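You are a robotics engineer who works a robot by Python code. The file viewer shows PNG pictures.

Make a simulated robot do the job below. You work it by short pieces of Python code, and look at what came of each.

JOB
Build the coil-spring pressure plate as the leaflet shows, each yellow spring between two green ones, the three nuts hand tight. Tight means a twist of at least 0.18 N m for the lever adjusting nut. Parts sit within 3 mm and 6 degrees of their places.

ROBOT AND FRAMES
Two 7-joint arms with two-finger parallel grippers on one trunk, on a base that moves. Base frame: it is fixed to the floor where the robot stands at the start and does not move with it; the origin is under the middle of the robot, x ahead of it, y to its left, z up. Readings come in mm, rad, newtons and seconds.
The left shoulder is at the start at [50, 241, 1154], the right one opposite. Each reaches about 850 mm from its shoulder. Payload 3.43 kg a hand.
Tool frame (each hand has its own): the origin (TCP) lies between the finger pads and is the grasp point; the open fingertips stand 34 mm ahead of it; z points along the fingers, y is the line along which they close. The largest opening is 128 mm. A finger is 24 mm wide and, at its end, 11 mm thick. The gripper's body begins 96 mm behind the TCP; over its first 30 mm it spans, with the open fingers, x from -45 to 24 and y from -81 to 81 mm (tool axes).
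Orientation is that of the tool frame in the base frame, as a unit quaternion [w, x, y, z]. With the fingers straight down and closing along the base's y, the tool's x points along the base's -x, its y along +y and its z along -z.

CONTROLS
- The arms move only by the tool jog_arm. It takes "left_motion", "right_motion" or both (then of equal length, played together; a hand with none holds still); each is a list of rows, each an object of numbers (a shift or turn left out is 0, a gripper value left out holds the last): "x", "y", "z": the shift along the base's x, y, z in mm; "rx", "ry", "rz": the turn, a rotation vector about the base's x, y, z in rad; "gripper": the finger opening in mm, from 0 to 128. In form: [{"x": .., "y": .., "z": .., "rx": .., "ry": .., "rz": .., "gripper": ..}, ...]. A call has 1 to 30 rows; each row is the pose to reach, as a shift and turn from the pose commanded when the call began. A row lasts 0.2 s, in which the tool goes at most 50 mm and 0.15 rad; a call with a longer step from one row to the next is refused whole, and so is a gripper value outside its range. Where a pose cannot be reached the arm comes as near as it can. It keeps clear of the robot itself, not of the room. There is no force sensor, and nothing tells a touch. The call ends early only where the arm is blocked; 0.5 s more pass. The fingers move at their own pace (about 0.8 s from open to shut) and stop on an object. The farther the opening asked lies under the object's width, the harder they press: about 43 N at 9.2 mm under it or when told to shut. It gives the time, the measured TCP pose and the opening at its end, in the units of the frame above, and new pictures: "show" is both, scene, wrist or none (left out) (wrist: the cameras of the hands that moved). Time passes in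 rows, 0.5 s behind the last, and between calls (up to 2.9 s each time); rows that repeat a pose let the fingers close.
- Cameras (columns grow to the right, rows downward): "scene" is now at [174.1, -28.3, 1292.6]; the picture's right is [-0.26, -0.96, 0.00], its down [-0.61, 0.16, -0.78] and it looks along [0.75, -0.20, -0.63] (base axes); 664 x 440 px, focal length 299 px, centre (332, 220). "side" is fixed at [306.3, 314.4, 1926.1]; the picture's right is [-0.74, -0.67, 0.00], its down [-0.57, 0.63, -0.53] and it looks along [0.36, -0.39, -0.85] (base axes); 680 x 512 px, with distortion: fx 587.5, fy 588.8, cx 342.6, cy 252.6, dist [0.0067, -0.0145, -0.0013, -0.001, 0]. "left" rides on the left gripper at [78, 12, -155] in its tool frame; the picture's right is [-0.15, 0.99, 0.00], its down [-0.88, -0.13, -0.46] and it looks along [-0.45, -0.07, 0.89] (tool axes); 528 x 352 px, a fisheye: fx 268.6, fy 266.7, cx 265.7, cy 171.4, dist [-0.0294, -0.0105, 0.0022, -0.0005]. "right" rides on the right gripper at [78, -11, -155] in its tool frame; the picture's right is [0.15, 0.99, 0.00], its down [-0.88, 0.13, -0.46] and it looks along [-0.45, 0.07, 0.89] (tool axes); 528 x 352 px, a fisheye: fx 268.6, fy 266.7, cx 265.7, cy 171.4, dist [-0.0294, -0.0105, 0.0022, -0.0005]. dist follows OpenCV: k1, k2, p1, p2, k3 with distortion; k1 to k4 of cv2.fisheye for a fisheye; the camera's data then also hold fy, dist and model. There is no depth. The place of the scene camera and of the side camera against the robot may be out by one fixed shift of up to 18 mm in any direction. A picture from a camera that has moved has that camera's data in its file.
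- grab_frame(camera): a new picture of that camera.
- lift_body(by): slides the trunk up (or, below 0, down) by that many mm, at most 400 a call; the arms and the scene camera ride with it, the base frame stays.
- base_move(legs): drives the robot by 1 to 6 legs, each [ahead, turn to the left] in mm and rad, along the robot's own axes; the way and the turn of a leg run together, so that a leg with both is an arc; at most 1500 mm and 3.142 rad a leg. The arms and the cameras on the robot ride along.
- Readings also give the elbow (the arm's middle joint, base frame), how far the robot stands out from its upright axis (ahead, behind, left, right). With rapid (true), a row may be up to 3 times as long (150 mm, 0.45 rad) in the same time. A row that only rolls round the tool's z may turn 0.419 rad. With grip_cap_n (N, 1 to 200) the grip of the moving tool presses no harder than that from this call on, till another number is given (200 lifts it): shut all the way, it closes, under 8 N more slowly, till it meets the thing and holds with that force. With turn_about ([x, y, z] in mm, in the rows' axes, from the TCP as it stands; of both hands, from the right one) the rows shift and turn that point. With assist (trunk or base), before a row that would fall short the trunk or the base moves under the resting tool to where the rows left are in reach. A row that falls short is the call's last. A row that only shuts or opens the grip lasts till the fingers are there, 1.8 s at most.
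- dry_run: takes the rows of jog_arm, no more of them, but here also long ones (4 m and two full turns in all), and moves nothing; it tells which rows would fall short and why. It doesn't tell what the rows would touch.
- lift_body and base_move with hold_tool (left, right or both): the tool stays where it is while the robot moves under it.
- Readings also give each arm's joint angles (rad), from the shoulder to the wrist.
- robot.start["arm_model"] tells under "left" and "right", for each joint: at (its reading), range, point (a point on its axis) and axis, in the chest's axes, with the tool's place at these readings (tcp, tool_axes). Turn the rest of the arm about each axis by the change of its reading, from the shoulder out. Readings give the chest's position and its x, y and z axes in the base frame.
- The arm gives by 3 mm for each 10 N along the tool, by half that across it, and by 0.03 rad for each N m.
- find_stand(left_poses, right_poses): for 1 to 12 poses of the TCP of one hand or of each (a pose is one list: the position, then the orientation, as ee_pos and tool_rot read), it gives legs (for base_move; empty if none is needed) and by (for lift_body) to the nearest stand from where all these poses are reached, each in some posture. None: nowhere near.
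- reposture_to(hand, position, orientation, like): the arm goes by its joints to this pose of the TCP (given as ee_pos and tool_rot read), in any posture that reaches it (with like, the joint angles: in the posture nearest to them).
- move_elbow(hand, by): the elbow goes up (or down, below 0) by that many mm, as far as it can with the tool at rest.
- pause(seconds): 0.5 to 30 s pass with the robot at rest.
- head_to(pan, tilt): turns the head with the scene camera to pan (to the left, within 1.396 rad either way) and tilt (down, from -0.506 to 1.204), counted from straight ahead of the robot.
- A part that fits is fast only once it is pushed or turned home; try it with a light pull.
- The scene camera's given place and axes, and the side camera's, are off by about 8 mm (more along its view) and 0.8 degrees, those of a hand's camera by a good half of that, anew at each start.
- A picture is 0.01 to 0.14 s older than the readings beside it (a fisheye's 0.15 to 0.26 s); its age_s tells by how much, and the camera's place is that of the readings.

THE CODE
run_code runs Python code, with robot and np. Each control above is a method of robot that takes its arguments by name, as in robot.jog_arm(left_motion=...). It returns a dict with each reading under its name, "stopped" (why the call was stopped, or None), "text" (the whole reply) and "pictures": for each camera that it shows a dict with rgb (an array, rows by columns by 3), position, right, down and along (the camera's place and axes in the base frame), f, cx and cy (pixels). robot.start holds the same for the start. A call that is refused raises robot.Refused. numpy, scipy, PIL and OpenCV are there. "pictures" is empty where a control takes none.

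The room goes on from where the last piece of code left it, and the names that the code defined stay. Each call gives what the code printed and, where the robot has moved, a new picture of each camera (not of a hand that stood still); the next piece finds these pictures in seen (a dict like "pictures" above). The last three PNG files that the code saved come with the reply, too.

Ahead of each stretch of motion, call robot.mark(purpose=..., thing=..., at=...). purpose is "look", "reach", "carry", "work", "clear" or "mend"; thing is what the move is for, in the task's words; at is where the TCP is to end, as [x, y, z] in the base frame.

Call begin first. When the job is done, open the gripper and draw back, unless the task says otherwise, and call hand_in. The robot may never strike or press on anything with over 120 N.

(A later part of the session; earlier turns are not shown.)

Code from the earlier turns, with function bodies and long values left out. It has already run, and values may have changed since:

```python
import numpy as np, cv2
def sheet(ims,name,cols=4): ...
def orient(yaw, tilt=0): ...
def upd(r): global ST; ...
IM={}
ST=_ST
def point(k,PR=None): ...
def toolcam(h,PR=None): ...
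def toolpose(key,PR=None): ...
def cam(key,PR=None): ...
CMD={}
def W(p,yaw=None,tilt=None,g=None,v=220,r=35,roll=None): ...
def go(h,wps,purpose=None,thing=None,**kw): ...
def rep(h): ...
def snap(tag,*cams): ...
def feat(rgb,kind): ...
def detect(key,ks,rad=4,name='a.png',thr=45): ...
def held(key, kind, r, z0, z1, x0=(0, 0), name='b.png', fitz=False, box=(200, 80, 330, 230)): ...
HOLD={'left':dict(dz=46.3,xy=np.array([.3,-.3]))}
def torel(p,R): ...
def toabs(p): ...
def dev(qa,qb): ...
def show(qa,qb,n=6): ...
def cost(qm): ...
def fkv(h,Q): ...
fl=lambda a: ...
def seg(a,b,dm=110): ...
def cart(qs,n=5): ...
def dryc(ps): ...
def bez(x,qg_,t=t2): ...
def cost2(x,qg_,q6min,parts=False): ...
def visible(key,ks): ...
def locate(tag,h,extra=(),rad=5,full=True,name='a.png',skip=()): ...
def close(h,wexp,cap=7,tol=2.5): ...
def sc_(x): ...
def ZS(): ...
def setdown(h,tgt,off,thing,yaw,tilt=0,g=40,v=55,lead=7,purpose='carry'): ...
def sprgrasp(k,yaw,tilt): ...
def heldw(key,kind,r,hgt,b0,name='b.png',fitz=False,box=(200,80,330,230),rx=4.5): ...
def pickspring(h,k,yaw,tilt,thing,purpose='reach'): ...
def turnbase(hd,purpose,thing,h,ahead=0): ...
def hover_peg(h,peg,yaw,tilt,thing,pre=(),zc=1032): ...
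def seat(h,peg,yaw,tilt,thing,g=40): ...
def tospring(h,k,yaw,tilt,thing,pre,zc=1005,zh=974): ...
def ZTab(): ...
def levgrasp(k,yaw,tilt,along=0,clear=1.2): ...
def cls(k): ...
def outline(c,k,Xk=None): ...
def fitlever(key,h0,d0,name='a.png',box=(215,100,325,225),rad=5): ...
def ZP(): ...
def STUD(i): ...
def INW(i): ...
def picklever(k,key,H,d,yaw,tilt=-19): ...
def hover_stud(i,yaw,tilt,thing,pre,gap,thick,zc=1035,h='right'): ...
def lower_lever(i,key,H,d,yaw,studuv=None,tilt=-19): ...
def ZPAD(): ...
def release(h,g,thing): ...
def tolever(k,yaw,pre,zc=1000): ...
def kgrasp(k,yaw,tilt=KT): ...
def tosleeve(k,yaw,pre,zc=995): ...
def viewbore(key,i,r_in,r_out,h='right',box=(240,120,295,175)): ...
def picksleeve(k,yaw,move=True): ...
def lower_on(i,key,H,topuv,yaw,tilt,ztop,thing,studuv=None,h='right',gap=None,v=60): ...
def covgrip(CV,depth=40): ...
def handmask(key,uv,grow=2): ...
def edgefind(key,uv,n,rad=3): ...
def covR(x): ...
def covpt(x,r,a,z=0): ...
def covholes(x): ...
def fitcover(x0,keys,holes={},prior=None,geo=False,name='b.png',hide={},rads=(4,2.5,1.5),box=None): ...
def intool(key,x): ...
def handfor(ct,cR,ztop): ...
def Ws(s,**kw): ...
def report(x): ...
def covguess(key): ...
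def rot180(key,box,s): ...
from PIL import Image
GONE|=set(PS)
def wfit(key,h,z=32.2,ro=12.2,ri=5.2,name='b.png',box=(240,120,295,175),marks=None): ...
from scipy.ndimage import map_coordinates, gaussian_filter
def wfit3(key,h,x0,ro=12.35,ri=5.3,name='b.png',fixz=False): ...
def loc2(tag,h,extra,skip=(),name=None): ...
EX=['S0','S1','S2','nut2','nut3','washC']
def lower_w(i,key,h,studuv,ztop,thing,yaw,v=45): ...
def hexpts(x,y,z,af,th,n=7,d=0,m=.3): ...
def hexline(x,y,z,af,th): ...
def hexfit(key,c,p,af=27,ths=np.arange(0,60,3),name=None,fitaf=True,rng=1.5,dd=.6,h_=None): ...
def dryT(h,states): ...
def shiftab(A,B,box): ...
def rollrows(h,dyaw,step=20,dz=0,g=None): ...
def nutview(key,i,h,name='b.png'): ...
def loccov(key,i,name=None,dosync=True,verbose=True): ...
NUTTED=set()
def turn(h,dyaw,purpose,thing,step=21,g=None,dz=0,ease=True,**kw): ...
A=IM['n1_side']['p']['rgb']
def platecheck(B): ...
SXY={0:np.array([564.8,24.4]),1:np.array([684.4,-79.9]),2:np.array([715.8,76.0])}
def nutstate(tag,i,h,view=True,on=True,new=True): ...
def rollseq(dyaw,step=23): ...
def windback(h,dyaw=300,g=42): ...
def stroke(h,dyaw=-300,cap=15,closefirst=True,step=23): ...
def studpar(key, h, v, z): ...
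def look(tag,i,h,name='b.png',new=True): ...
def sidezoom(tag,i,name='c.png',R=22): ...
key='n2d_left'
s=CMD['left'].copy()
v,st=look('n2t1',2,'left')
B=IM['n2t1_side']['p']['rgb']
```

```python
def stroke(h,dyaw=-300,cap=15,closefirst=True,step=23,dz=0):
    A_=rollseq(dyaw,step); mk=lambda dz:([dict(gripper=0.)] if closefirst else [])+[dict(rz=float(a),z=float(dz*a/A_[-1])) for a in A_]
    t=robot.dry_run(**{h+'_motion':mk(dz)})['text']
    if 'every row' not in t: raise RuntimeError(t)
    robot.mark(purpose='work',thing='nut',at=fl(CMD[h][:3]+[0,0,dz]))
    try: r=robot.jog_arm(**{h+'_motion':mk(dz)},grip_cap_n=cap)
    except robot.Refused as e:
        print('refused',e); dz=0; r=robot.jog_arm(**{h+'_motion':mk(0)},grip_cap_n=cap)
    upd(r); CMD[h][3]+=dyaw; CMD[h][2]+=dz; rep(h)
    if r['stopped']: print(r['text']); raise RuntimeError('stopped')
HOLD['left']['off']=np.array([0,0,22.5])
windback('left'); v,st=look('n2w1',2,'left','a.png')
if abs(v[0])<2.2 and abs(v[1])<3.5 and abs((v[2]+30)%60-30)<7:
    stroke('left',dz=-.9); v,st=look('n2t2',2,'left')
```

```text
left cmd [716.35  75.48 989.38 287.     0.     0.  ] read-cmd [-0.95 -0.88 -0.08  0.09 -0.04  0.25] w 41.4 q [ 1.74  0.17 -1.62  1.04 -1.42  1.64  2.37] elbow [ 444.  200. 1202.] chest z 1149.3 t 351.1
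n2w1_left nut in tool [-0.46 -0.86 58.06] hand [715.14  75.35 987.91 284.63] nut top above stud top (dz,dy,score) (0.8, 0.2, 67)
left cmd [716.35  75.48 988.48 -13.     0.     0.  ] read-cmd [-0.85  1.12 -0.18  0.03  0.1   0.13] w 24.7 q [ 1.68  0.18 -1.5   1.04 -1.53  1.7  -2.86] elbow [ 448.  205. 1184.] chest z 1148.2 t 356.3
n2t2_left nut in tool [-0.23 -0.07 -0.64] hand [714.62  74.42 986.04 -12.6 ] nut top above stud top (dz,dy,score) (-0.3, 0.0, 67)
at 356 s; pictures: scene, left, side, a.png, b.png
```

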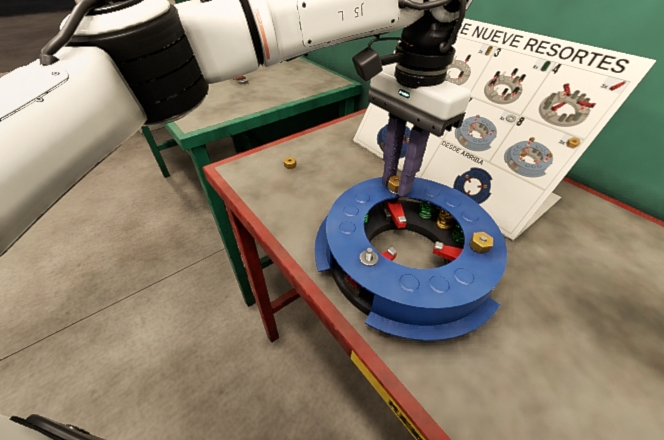

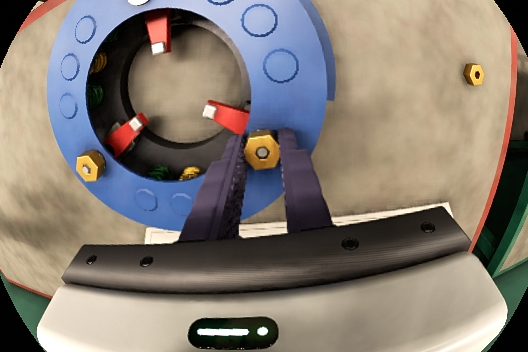

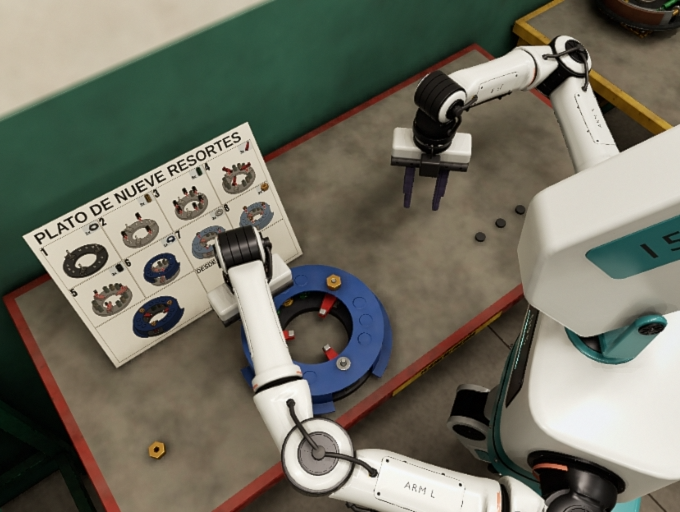

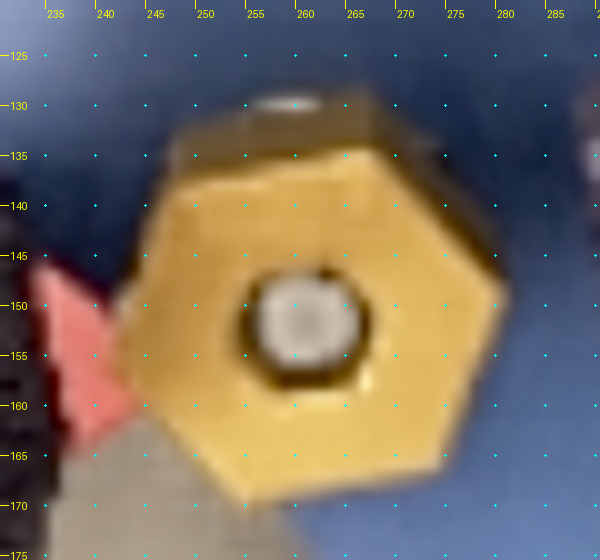

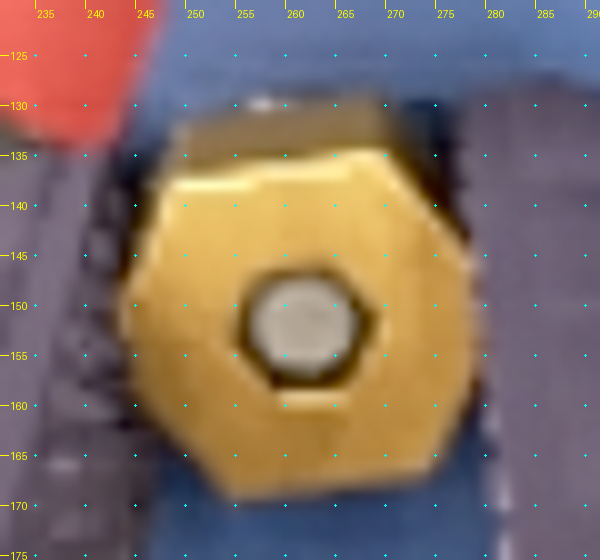

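```python
def cycle(tag,i,h,dz=-.4,dyaw=-300,cap=15,back=300):
    windback(h,back); v,st=look(tag+'w',i,h,'a.png')
    if not(abs(v[0])<2.5 and abs(v[1])<3.5 and abs((v[2]+30)%60-30)<8): raise RuntimeError('nut not as expected')
    stroke(h,dyaw,cap=cap,dz=dz); v,st=look(tag+'t',i,h); ok=abs((v[2]+30)%60-30)<3 and ST[h+'_width']<25.3
    print('free' if ok else 'SLIP'); return ok
if cycle('n2c3',2,'left'): cycle('n2c4',2,'left')
```

```text
left cmd [716.35  75.48 988.48 287.     0.     0.  ] read-cmd [-1.55  0.82  0.92  0.25  0.18  0.14] w 41.9 q [ 1.75  0.18 -1.62  1.03 -1.41  1.64  2.37] elbow [ 443.  203. 1201.] chest z 1146.1 t 360.4
n2c3w_left nut in tool [-1.65 -0.72 -0.72] hand [714.82  76.67 987.43 285.95] nut top above stud top (dz,dy,score) (0.9, 0.2, 70)
left cmd [716.35  75.48 988.08 -13.     0.     0.  ] read-cmd [-1.65  0.02  0.02 -0.33 -0.11 -0.01] w 24.7 q [ 1.68  0.17 -1.49  1.03 -1.52  1.71 -2.87] elbow [ 444.  201. 1181.] chest z 1146.1 t 365.6
n2c3t_left nut in tool [-1.25 -0.12 -0.43] hand [714.47  75.77 986.34 -13.07] nut top above stud top (dz,dy,score) (-1.1, 0.0, 67)
free
left cmd [716.35  75.48 988.08 287.     0.     0.  ] read-cmd [-0.15  1.02  0.02 -0.01 -0.18  0.44] w 41.9 q [ 1.74  0.18 -1.61  1.04 -1.43  1.64  2.37] elbow [ 442.  205. 1197.] chest z 1148.2 t 369.4
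n2c4w_left nut in tool [-1.07 -0.63 54.49] hand [715.96  70.07 992.52 286.  ] nut top above stud top (dz,dy,score) (0.2, 0.0, 70)
left cmd [716.35  75.48 987.68 -13.     0.     0.  ] read-cmd [-2.55  2.52 -1.38 -0.33 -0.46 -0.05] w 24.8 q [ 1.68  0.17 -1.49  1.03 -1.53  1.71 -2.87] elbow [ 446.  205. 1181.] chest z 1148.2 t 374.6
n2c4t_left nut in tool [-1.45 -0.1  -0.17] hand [713.62  73.89 985.6  -14.18] nut top above stud top (dz,dy,score) (-1.4, 0.0, 58)
free
at 375 s; pictures: scene, side, a.png, b.png
```

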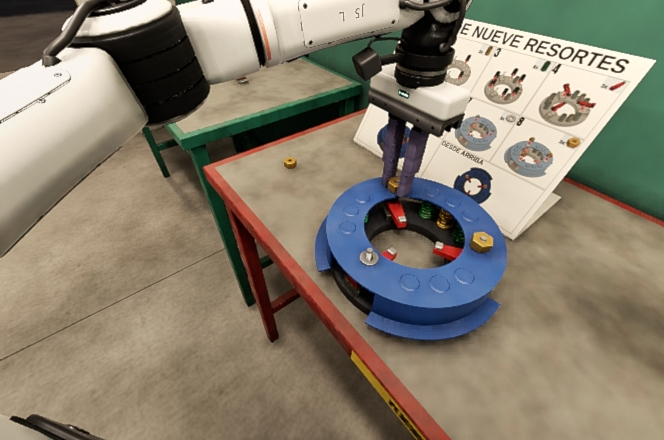

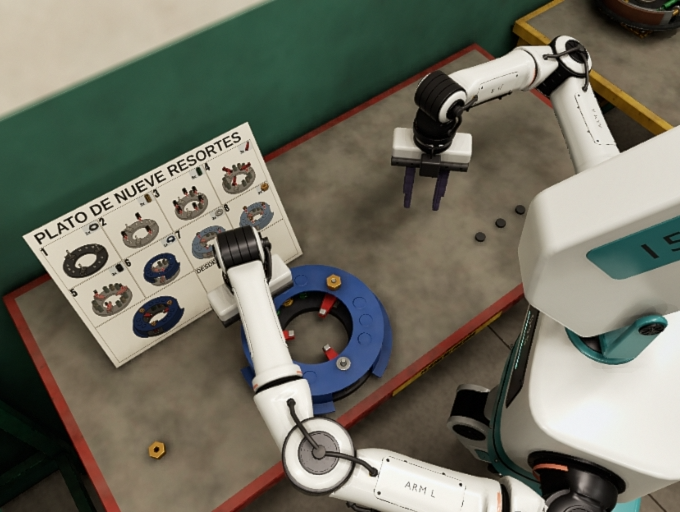

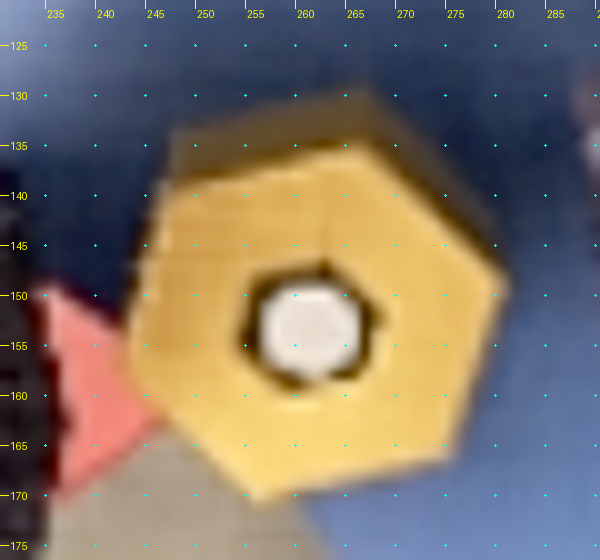

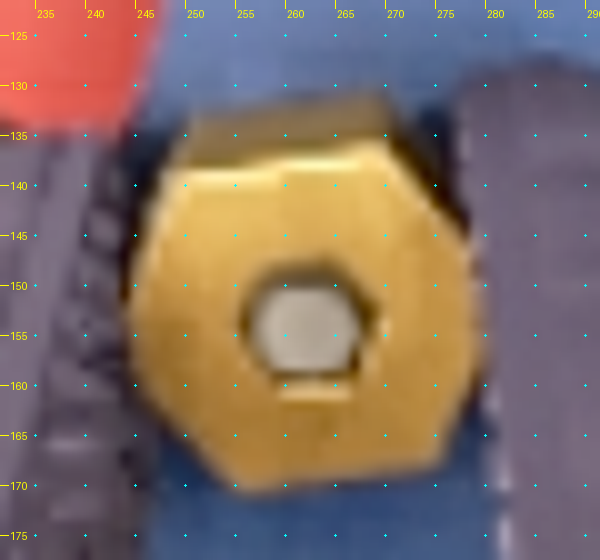

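```python
ok=cycle('n2c5',2,'left',dz=0,dyaw=-200,cap=20)
```

```text
left cmd [716.35  75.48 987.68 287.     0.     0.  ] read-cmd [-0.75  1.42 -0.08  0.25 -0.07  0.09] w 41.8 q [ 1.76  0.17 -1.64  1.03 -1.4   1.64  2.37] elbow [ 445.  202. 1202.] chest z 1145.0 t 378.7
n2c5w_left nut in tool [-0.04 -0.64 -0.39] hand [715.19  75.83 986.71 285.49] nut top above stud top (dz,dy,score) (-1.7, 0.0, 70)
left cmd [716.35  75.48 987.68  87.     0.     0.  ] read-cmd [-1.45  0.02 -1.08  0.25 -0.08  0.08] w 24.8 q [ 1.7   0.17 -1.52  1.03 -1.49  1.69 -1.12] elbow [ 445.  200. 1187.] chest z 1145.0 t 382.6
n2c5t_left nut in tool [-0.61  0.38 -0.82] hand [715.46  75.31 986.06  90.24] nut top above stud top (dz,dy,score) (-2.0, -0.2, 70)
free
at 383 s; pictures: scene, left, side, a.png, b.png
```

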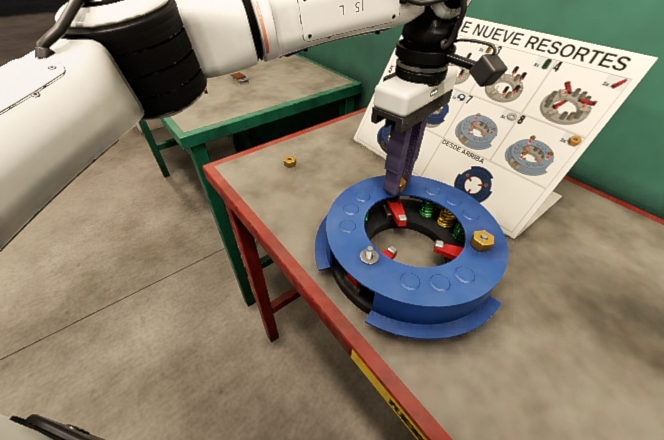

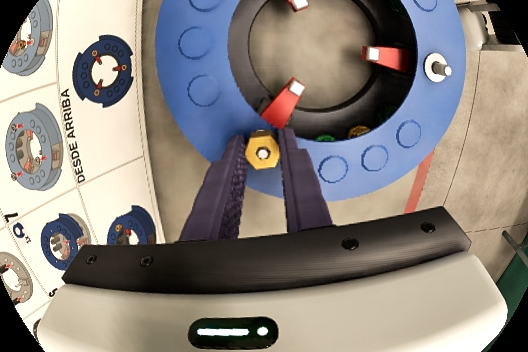

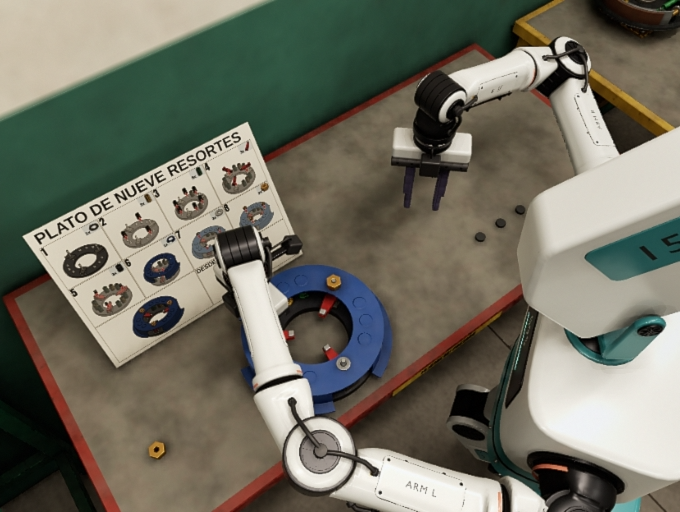

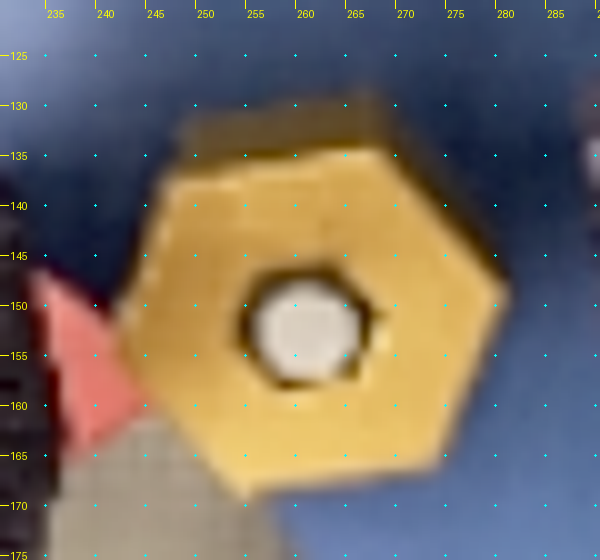

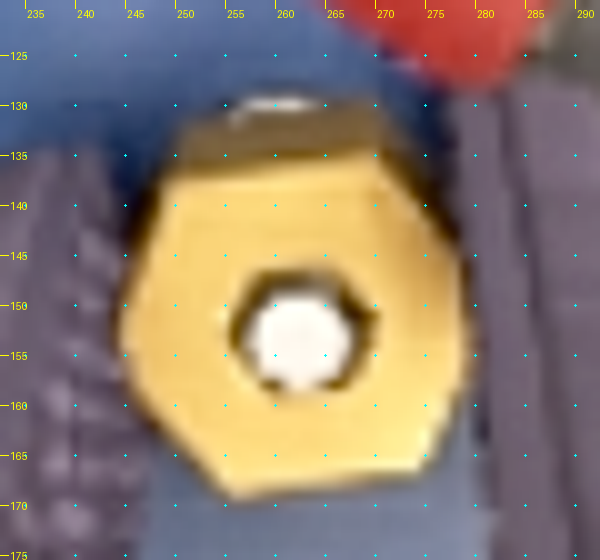

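```python
stroke('left',-55,cap=20,closefirst=False,step=10); v,st=look('n2t6',2,'left'); print('room',(st[3]+180-v[2])%60)
```

```text
left cmd [716.35  75.48 987.68  32.     0.     0.  ] read-cmd [ 0.15  0.12 -0.18  0.63 -0.06 -0.22] w 25.8 q [ 1.69  0.18 -1.51  1.03 -1.51  1.7  -2.07] elbow [ 442.  205. 1184.] chest z 1145.0 t 384.5
n2t6_left nut in tool [ 0.89  0.13 52.39] hand [716.37  76.11 986.07  32.5 ] nut top above stud top (dz,dy,score) (-2.3, 0.0, 49)
room 40.10841166792437
at 385 s; pictures: scene, left, side, b.png
```

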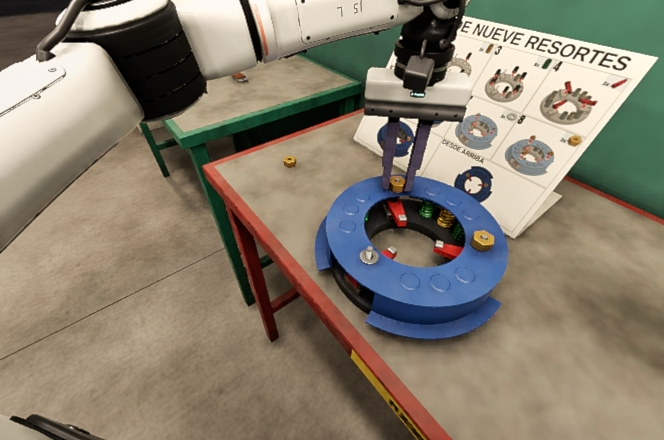

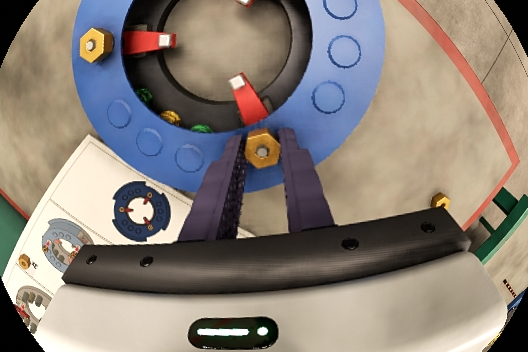

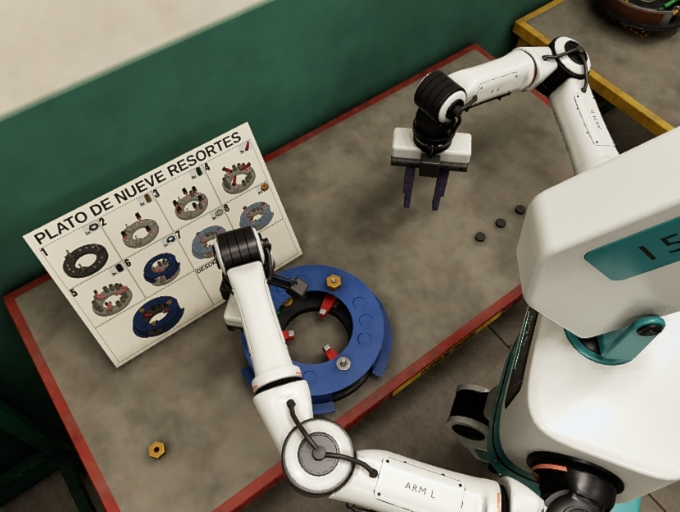

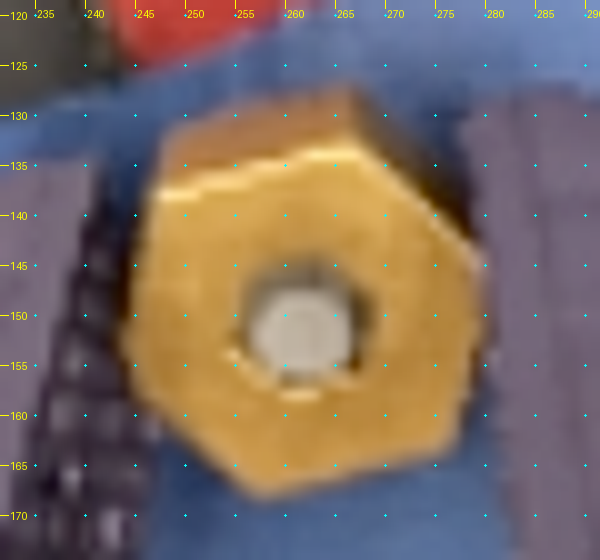

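```python
robot.mark(purpose='work',thing='nut',at=fl(CMD['left'][:3]))
upd(robot.jog_arm(left_motion=[dict(rz=float(np.radians(-a)),gripper=0.) for a in(2,5,8,11,14)],grip_cap_n=30)); CMD['left'][3]-=14; rep('left')
v,st=look('n2t7',2,'left'); print('room',(st[3]+180-v[2])%60)
snap('n2t7','side'); B=IM['n2t7_side']['p']['rgb']; print([(nm,np.round(shiftab(A,B,box)[0],2).tolist()) for nm,box in (('lever0',(318,340,338,362)),('dimples2',(350,293,378,348)),('S0',(333,353,354,374)))])
```

```text
left cmd [716.35  75.48 987.68  18.     0.     0.  ] read-cmd [-0.05  1.42 -0.78  0.76 -0.13 -0.09] w 27.6 q [ 1.69  0.17 -1.5   1.02 -1.51  1.7  -2.31] elbow [ 448.  204. 1182.] chest z 1145.0 t 386.1
n2t7_left nut in tool [ 1.47  0.2  41.56] hand [717.29  75.57 985.98  18.91] nut top above stud top (dz,dy,score) (-2.3, 0.0, 53)
room 37.35474743677182
[('lever0', [-0.01, 0.02]), ('dimples2', [0.04, 0.05]), ('S0', [0.02, -0.07])]
at 386 s; pictures: scene, left, side, b.png
```

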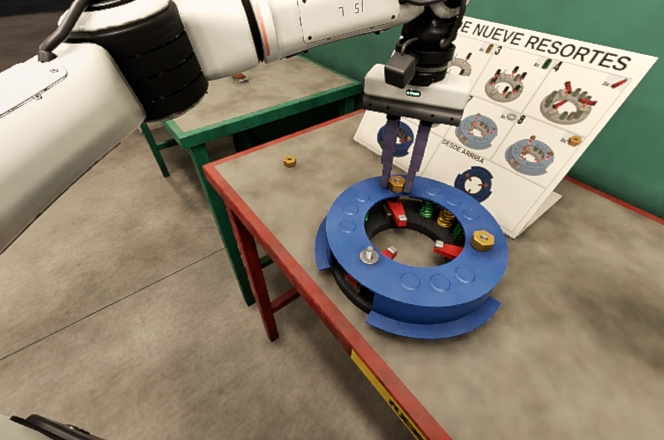

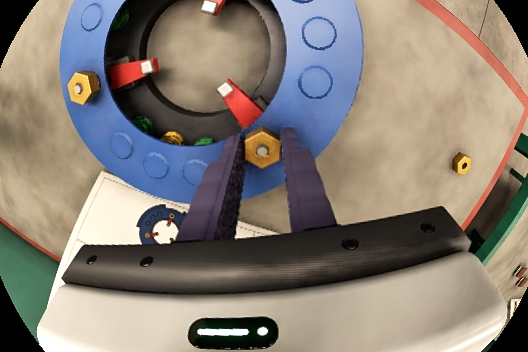

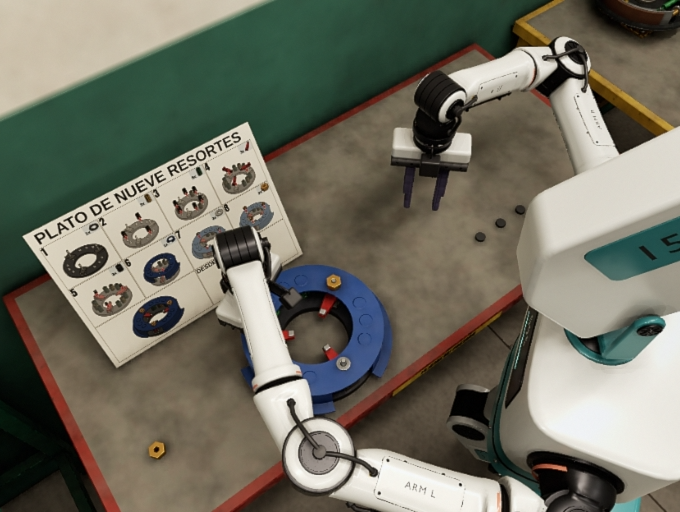

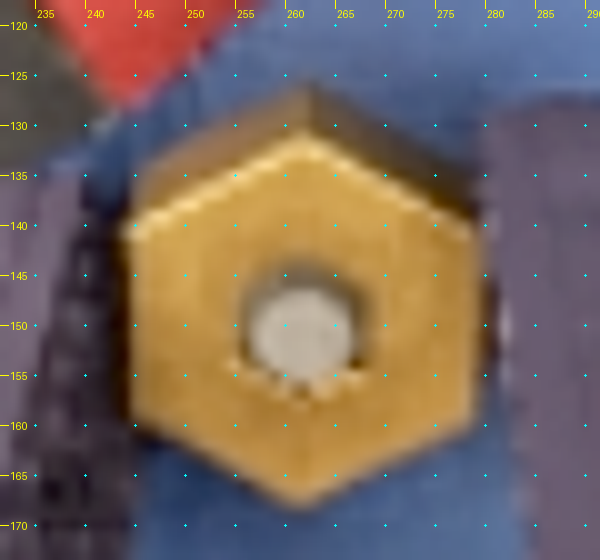

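```python
release('left',40,'nut'); v,st=look('n2r',2,'left','a.png'); print('room',(st[3]+180-v[2])%60)
NUTTED.add('S2'); s=CMD['left']; p=point('nut3')
go('left',[W([s[0],s[1],1022],v=140,r=18),W([p[0],p[1]-35,1005],104,0,r=45),W([p[0],p[1],942],118.6,0,v=150)],'reach','nut')
kn3=loc2('n3h','left',EX); v3,_=hexfit(kn3,cam(kn3),point('nut3'),af=25,name='b.png',h_=-12.8,fitaf=False)
pt,Rt=toolpose(kn3); x0=Rt.T@(np.r_[v3[:2],891.6]-pt); print(x0); hexfit(kn3,toolcam('left'),x0,af=25)
sidezoom('n2done',2)
```

```text
left width 39.7 None
n2r_left nut in tool [ 1.5  -1.43 38.6 ] hand [717.16  77.81 985.51  19.28] nut top above stud top (dz,dy,score) (-2.3, 0.0, 63)
room 40.680223705793
left cmd [713.31 338.31 942.   118.6    0.     0.  ] read-cmd [-0.51  1.69  1.3   0.22 -0.22  0.14] w 39.7 q [ 1.63  0.24 -1.56  0.25 -1.58  1.63 -1.41] elbow [ 436.  220. 1163.] chest z 1145.0 t 390.8
n3h_left {'nut3': ([0.2, 0.6], 127)}
n3h_left {'nut3': ([-0.0, -0.0], 127)}
seen-cmd [-0.17  1.08  1.19  0.19 -0.23  0.23] bad {}
n3h_left hex [713.37 338.12  -0.98  25.  ] 105
[ 1.01  0.2  51.6 ]
n3h_left hex [ 1.02  0.2  -0.48 24.77] 107
at 391 s; pictures: scene, left, side, a.png, b.png, c.png
```

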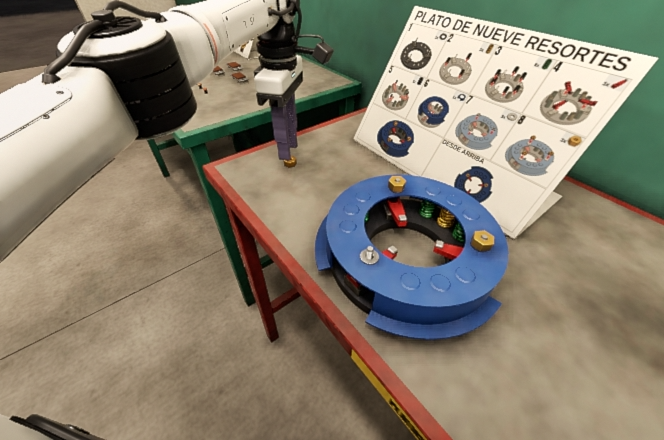

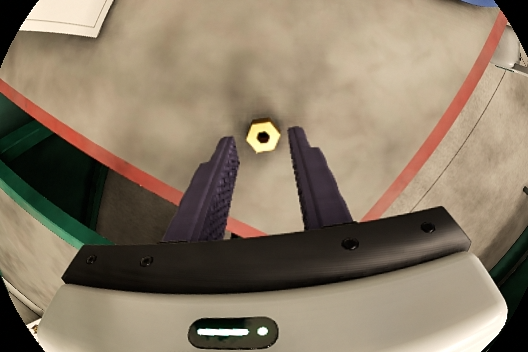

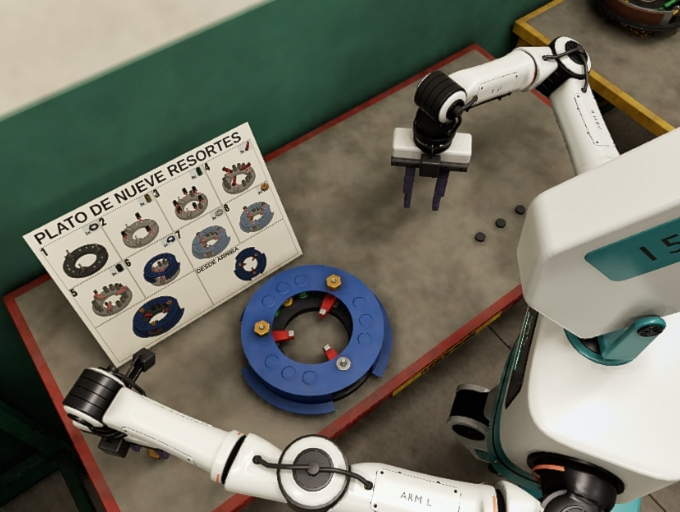

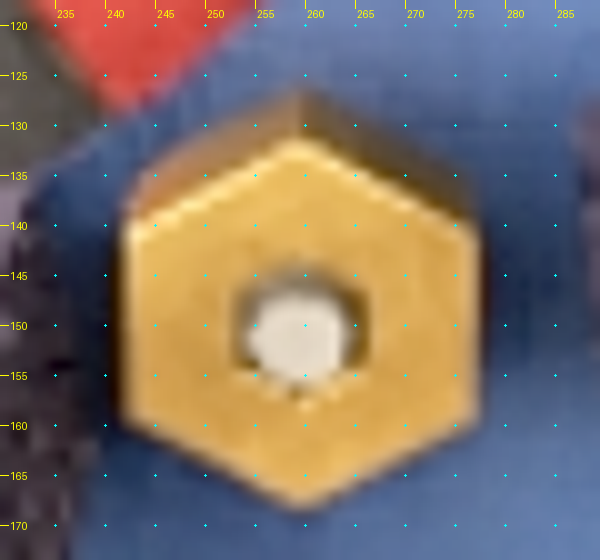

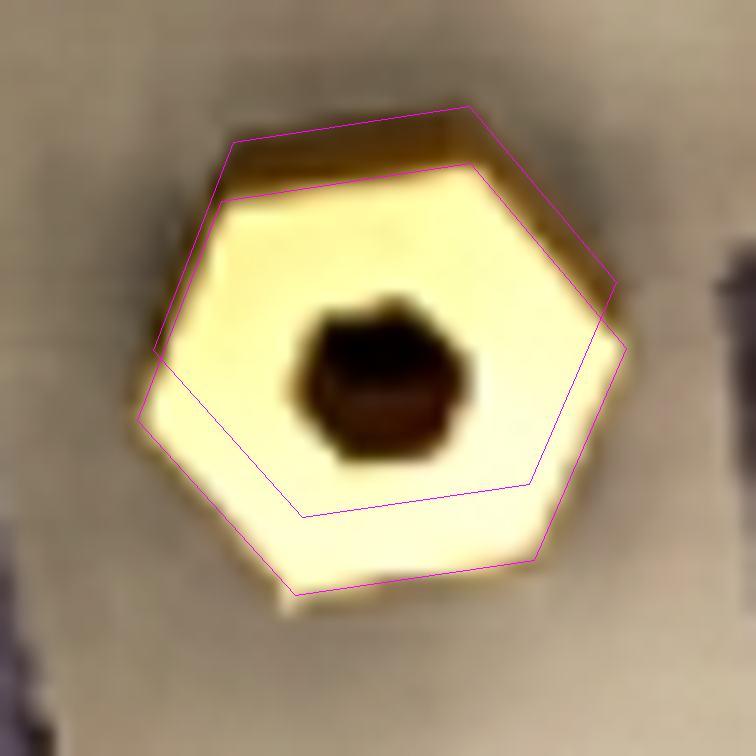

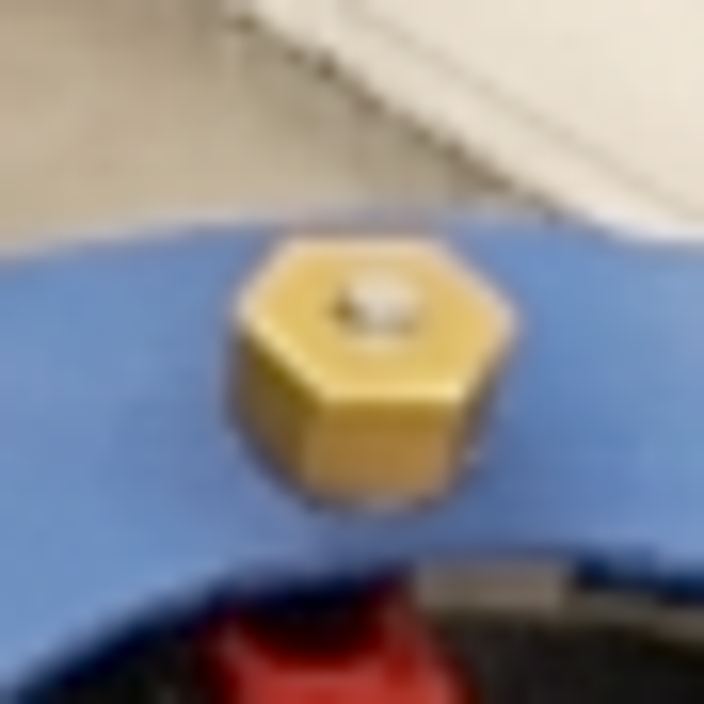

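```python
def rectify(key,h,x,y,z,R=17,s=12):
    tc=toolcam(h); g=np.arange(-R,R,1/s); X,Y=np.meshgrid(g,g); uv=tc.proj(np.c_[x-Y.ravel(),y+X.ravel(),np.full(X.size,z)])
    return cv2.remap(IM[key]['p']['rgb'],uv[:,0].reshape(X.shape).astype(np.float32),uv[:,1].reshape(X.shape).astype(np.float32),cv2.INTER_CUBIC)
ims=[Image.fromarray(rectify(k_,'left',x,y,22.5)) for k_,x,y in(('n2t6_left',.89,.13),('n2t7_left',1.47,.2),('n2r_left',1.5,-1.43))]
def edgeangles(im,th0):
    a=np.asarray(im).astype(np.float32); g=gaussian_filter(a[...,0]-0.5*a[...,2],1.5); out=[]
    for k in range(6):
        t=np.radians(th0+60*k); n=np.array([np.sin(t),-np.cos(t)]); tv=np.array([-n[1],n[0]]); ss=np.linspace(-5,5,21); rr=np.arange(11,14.2,.05); e=[]
        for s_ in ss:
            P_=(rr[:,None]*n+s_*tv+17)*12; pr=map_coordinates(g,[P_[:,1],P_[:,0]],order=1); d=np.clip(-np.gradient(pr),0,None); w=np.clip(d-.5*d.max(),0,None); e.append((w*rr).sum()/w.sum())
        out.append(round(th0-np.degrees(np.polyfit(ss,e,1)[0]),1))
    return out
for im,t in zip(ims,(52,40,40)): e=edgeangles(im,t); print(e,np.median(e),np.mean(e))
sheet(ims,'a.png',3)
```

```text
[53.3, 47.2, 53.1, 54.8, 50.7, 53.0] 53.05 52.01666666666666
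[39.4, 40.5, 40.5, 41.2, 40.3, 40.4] 40.45 40.38333333333334
[38.6, 39.0, 38.9, 39.3, 40.3, 41.1] 39.15 39.53333333333334
at 391 s; pictures: a.png
```

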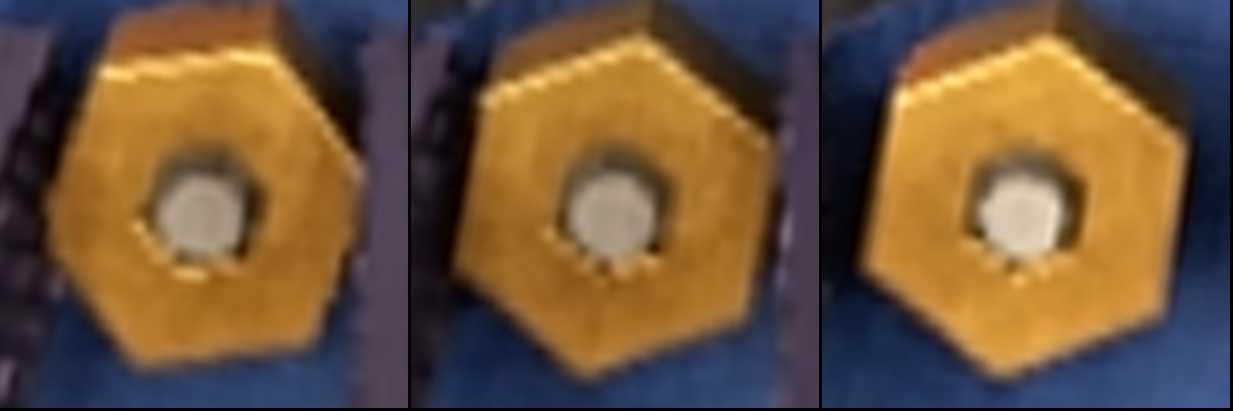

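```python
p=np.array(v3[:2])+.5*np.array([-.17,1.08])
go('left',[W([p[0],p[1],928],118.9,0,v=80,r=4),W([p[0],p[1],915.8],v=40)],'reach','nut')
kg=loc2('n3g','left',EX); pt,Rt=toolpose(kg); x0=Rt.T@(point('nut3')-pt); print(x0)
v,_=hexfit(kg,toolcam('left'),x0,af=25,name='a.png',h_=12.8,fitaf=False)
if abs(v[0])<2.0 and abs(v[1])<3.5 and x0[2]<27.5:
    close('left',24.9,cap=15,tol=1.0); rep('left'); snap('n3g2','left'); v,_=hexfit('n3g2_left',toolcam('left'),[v[0],0,x0[2]],af=25,name='b.png',h_=12.8,fitaf=False)
```

```text
left cmd [713.28 338.66 915.8  118.9    0.     0.  ] read-cmd [-0.18  0.34 -0.6  -0.24  0.02 -0.26] w 39.7 q [ 1.58  0.29 -1.56  0.37 -1.58  1.58 -1.35] elbow [ 433.  235. 1148.] chest z 1145.0 t 391.8
n3g_left {'nut3': ([0.1, -1.8], 112)}
n3g_left {'nut3': ([-0.0, -0.1], 113)}
seen-cmd [-0.64  1.51 -0.36 -0.1  -0.03 -0.26] bad {}
[ 1.94  0.42 23.85]
n3g_left hex [ 2.22  0.38  0.32 25.  ] 113
at 392 s; pictures: scene, left, side, a.png
```

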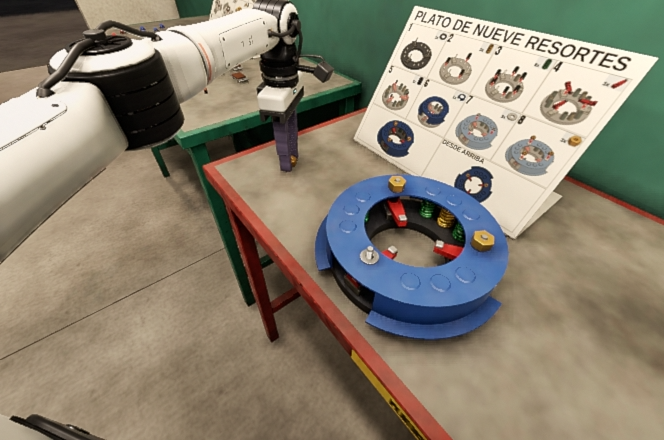

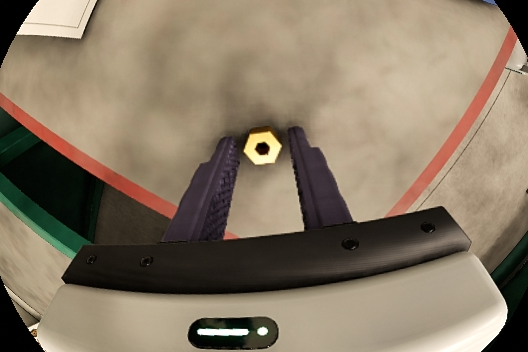

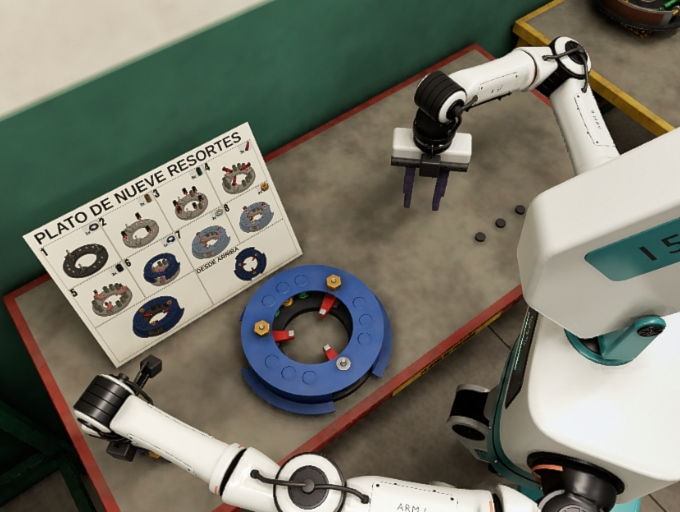

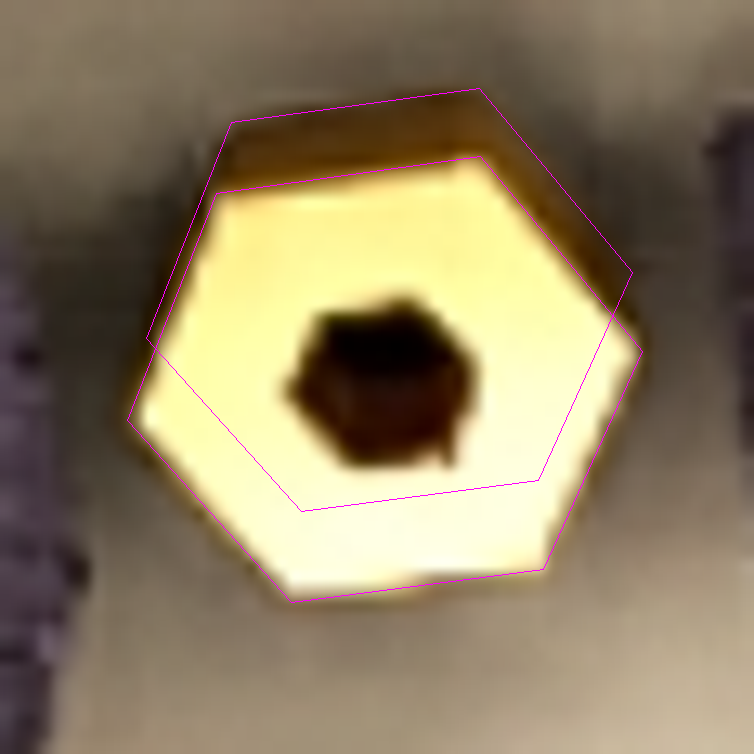

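```python
s=CMD['left']; d=orient(118.9,0)@np.array([1.0,0.2,0.3])
go('left',[W(s[:3]+d,v=15)],'reach','nut')
close('left',24.9,cap=15,tol=1.0); rep('left'); kg=loc2('n3g2','left',EX); pt,Rt=toolpose(kg); x0=Rt.T@(point('nut3')-pt); print(x0); v,_=hexfit(kg,toolcam('left'),[x0[0],0,x0[2]],af=25,name='b.png',h_=12.8,fitaf=False)
```

```text
left cmd [712.95 339.2  915.14 118.8   -0.03  -0.26] read-cmd [-0.55 -1.6   0.16 -0.13  0.05  0.01] w 39.7 q [ 1.58  0.3  -1.56  0.39 -1.58  1.58 -1.34] elbow [ 431.  237. 1146.] chest z 1145.0 t 392.1
left width 24.6 None
left cmd [712.95 339.2  915.14 118.8   -0.03  -0.26] read-cmd [ 0.35 -0.9   0.46  0.12  0.11 -0.09] w 24.6 q [ 1.58  0.3  -1.56  0.39 -1.58  1.58 -1.34] elbow [ 430.  236. 1148.] chest z 1145.0 t 393.7
n3g2_left {'nut3': ([0.9, 1.6], 107)}
n3g2_left {'nut3': ([0.1, 0.1], 106)}
seen-cmd [ 1.16 -2.05  0.51  0.07  0.   -0.07] bad {}
[-1.42  0.28 24.06]
n3g2_left hex [-1.13  0.06  0.83 25.  ] 108
at 394 s; pictures: scene, left, side, b.png
```

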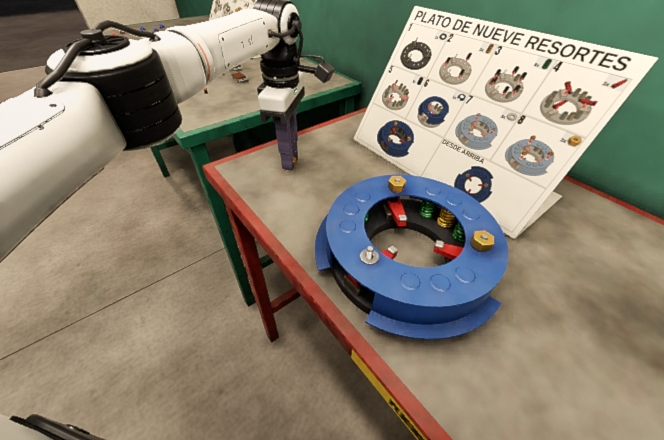

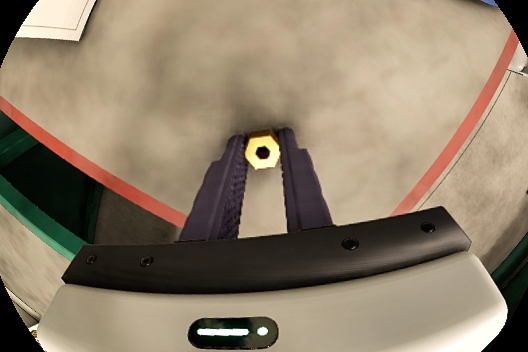

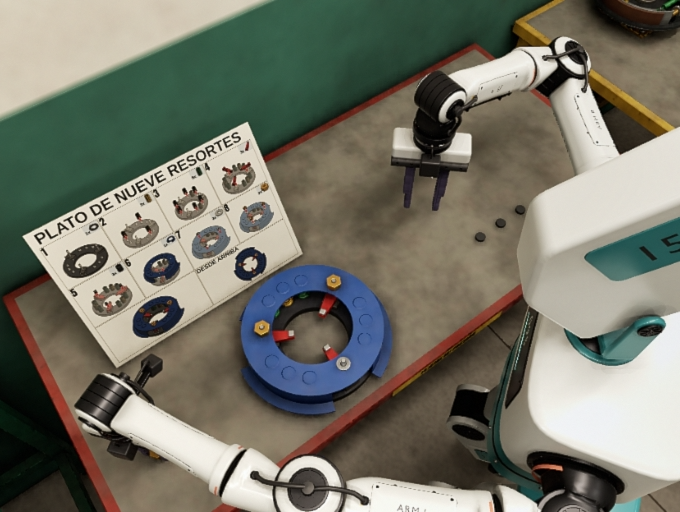

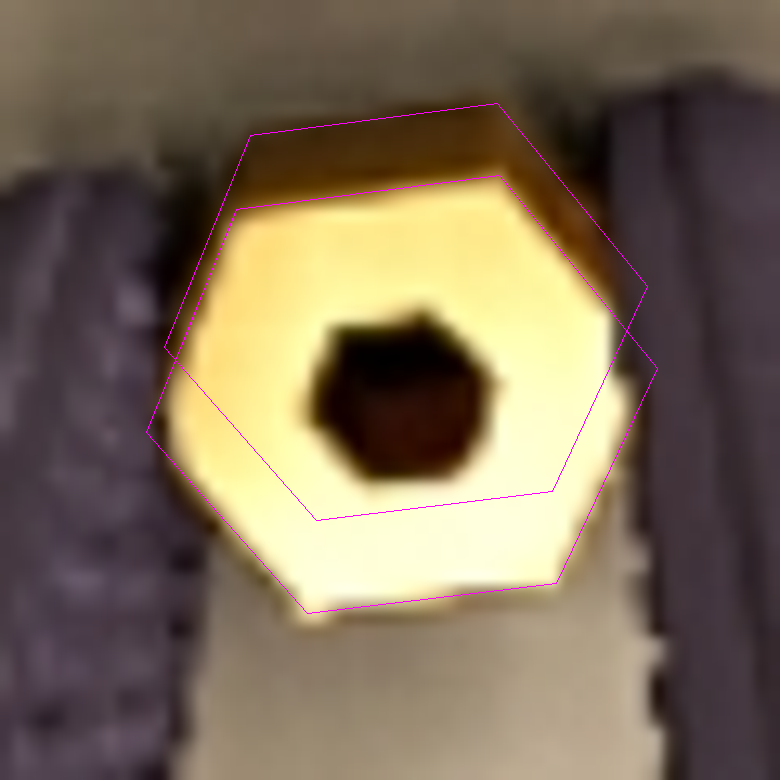

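```python
HOLD['left']=dict(off=np.array([-1.1,.05,24.0])); GONE.add('nut3')
s=CMD['left']; S=np.r_[SXY[0],STUD(0)[2]]; Y0=280; ph=S+[0,0,5+12.8]-orient(Y0,0)@HOLD['left']['off']; d=ph-s[:3]
pre=[dict(z=90.,y=-20.,rz=.5),dict(x=d[0]/2,y=d[1]/2,z=d[2]+10,rz=1.5)]
t1=robot.dry_run(left_motion=pre+[dict(x=d[0],y=d[1],z=d[2],rz=float(np.radians(y-s[3]))) for y in range(270,311,2)])['text']; print(t1)
t2=robot.dry_run(left_motion=pre+[dict(x=d[0],y=d[1],z=d[2]-18,rz=float(np.radians(y-s[3]))) for y in list(np.linspace(Y0,Y0-325,16))])['text']; print(t2)
if 'every row' in t2:
    go('left',[W([s[0],s[1],s[2]+10],v=60,r=5),W([s[0]-20,s[1]-45,1015],160,0,v=180,r=60),W([ph[0]+6,ph[1]+14,ph[2]+14],Y0-7,0,r=14),W(ph,Y0,0,v=70)],'carry','nut')
    snap('n3s','left'); key='n3s_left'; st=loccov(key,0,name='a.png',dosync=False); nutview(key,0,'left'); v,_=hexfit(key,toolcam('left'),HOLD['left']['off'],af=25,h_=12.8,fitaf=False)
    sidezoom('n3s',0)
```

```text
every row is in reach
every row is in reach
left cmd [ 564.56   25.47 1007.58  280.      0.      0.  ] read-cmd [-2.06  0.53 -1.68 -0.35  0.42  0.21] w 24.7 q [ 1.84  0.46 -1.57  1.83 -1.31  1.61  2.76] elbow [ 386.  272. 1221.] chest z 1145.8 t 399.2
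n3s_left hand [ 562.44   25.85 1005.58  279.83    0.19   -0.06] seen-cmd [-2.12  0.37 -2.   -0.17  0.19 -0.06] sd [0.3  0.47 0.56] n [80, 31] [] mad 0.14
nut top - stud top [-2.36  0.17 15.8 ]
n3s_left hex [-0.88 -0.28 -0.35 25.  ] 67
at 399 s; pictures: scene, left, side, a.png, b.png, c.png
```

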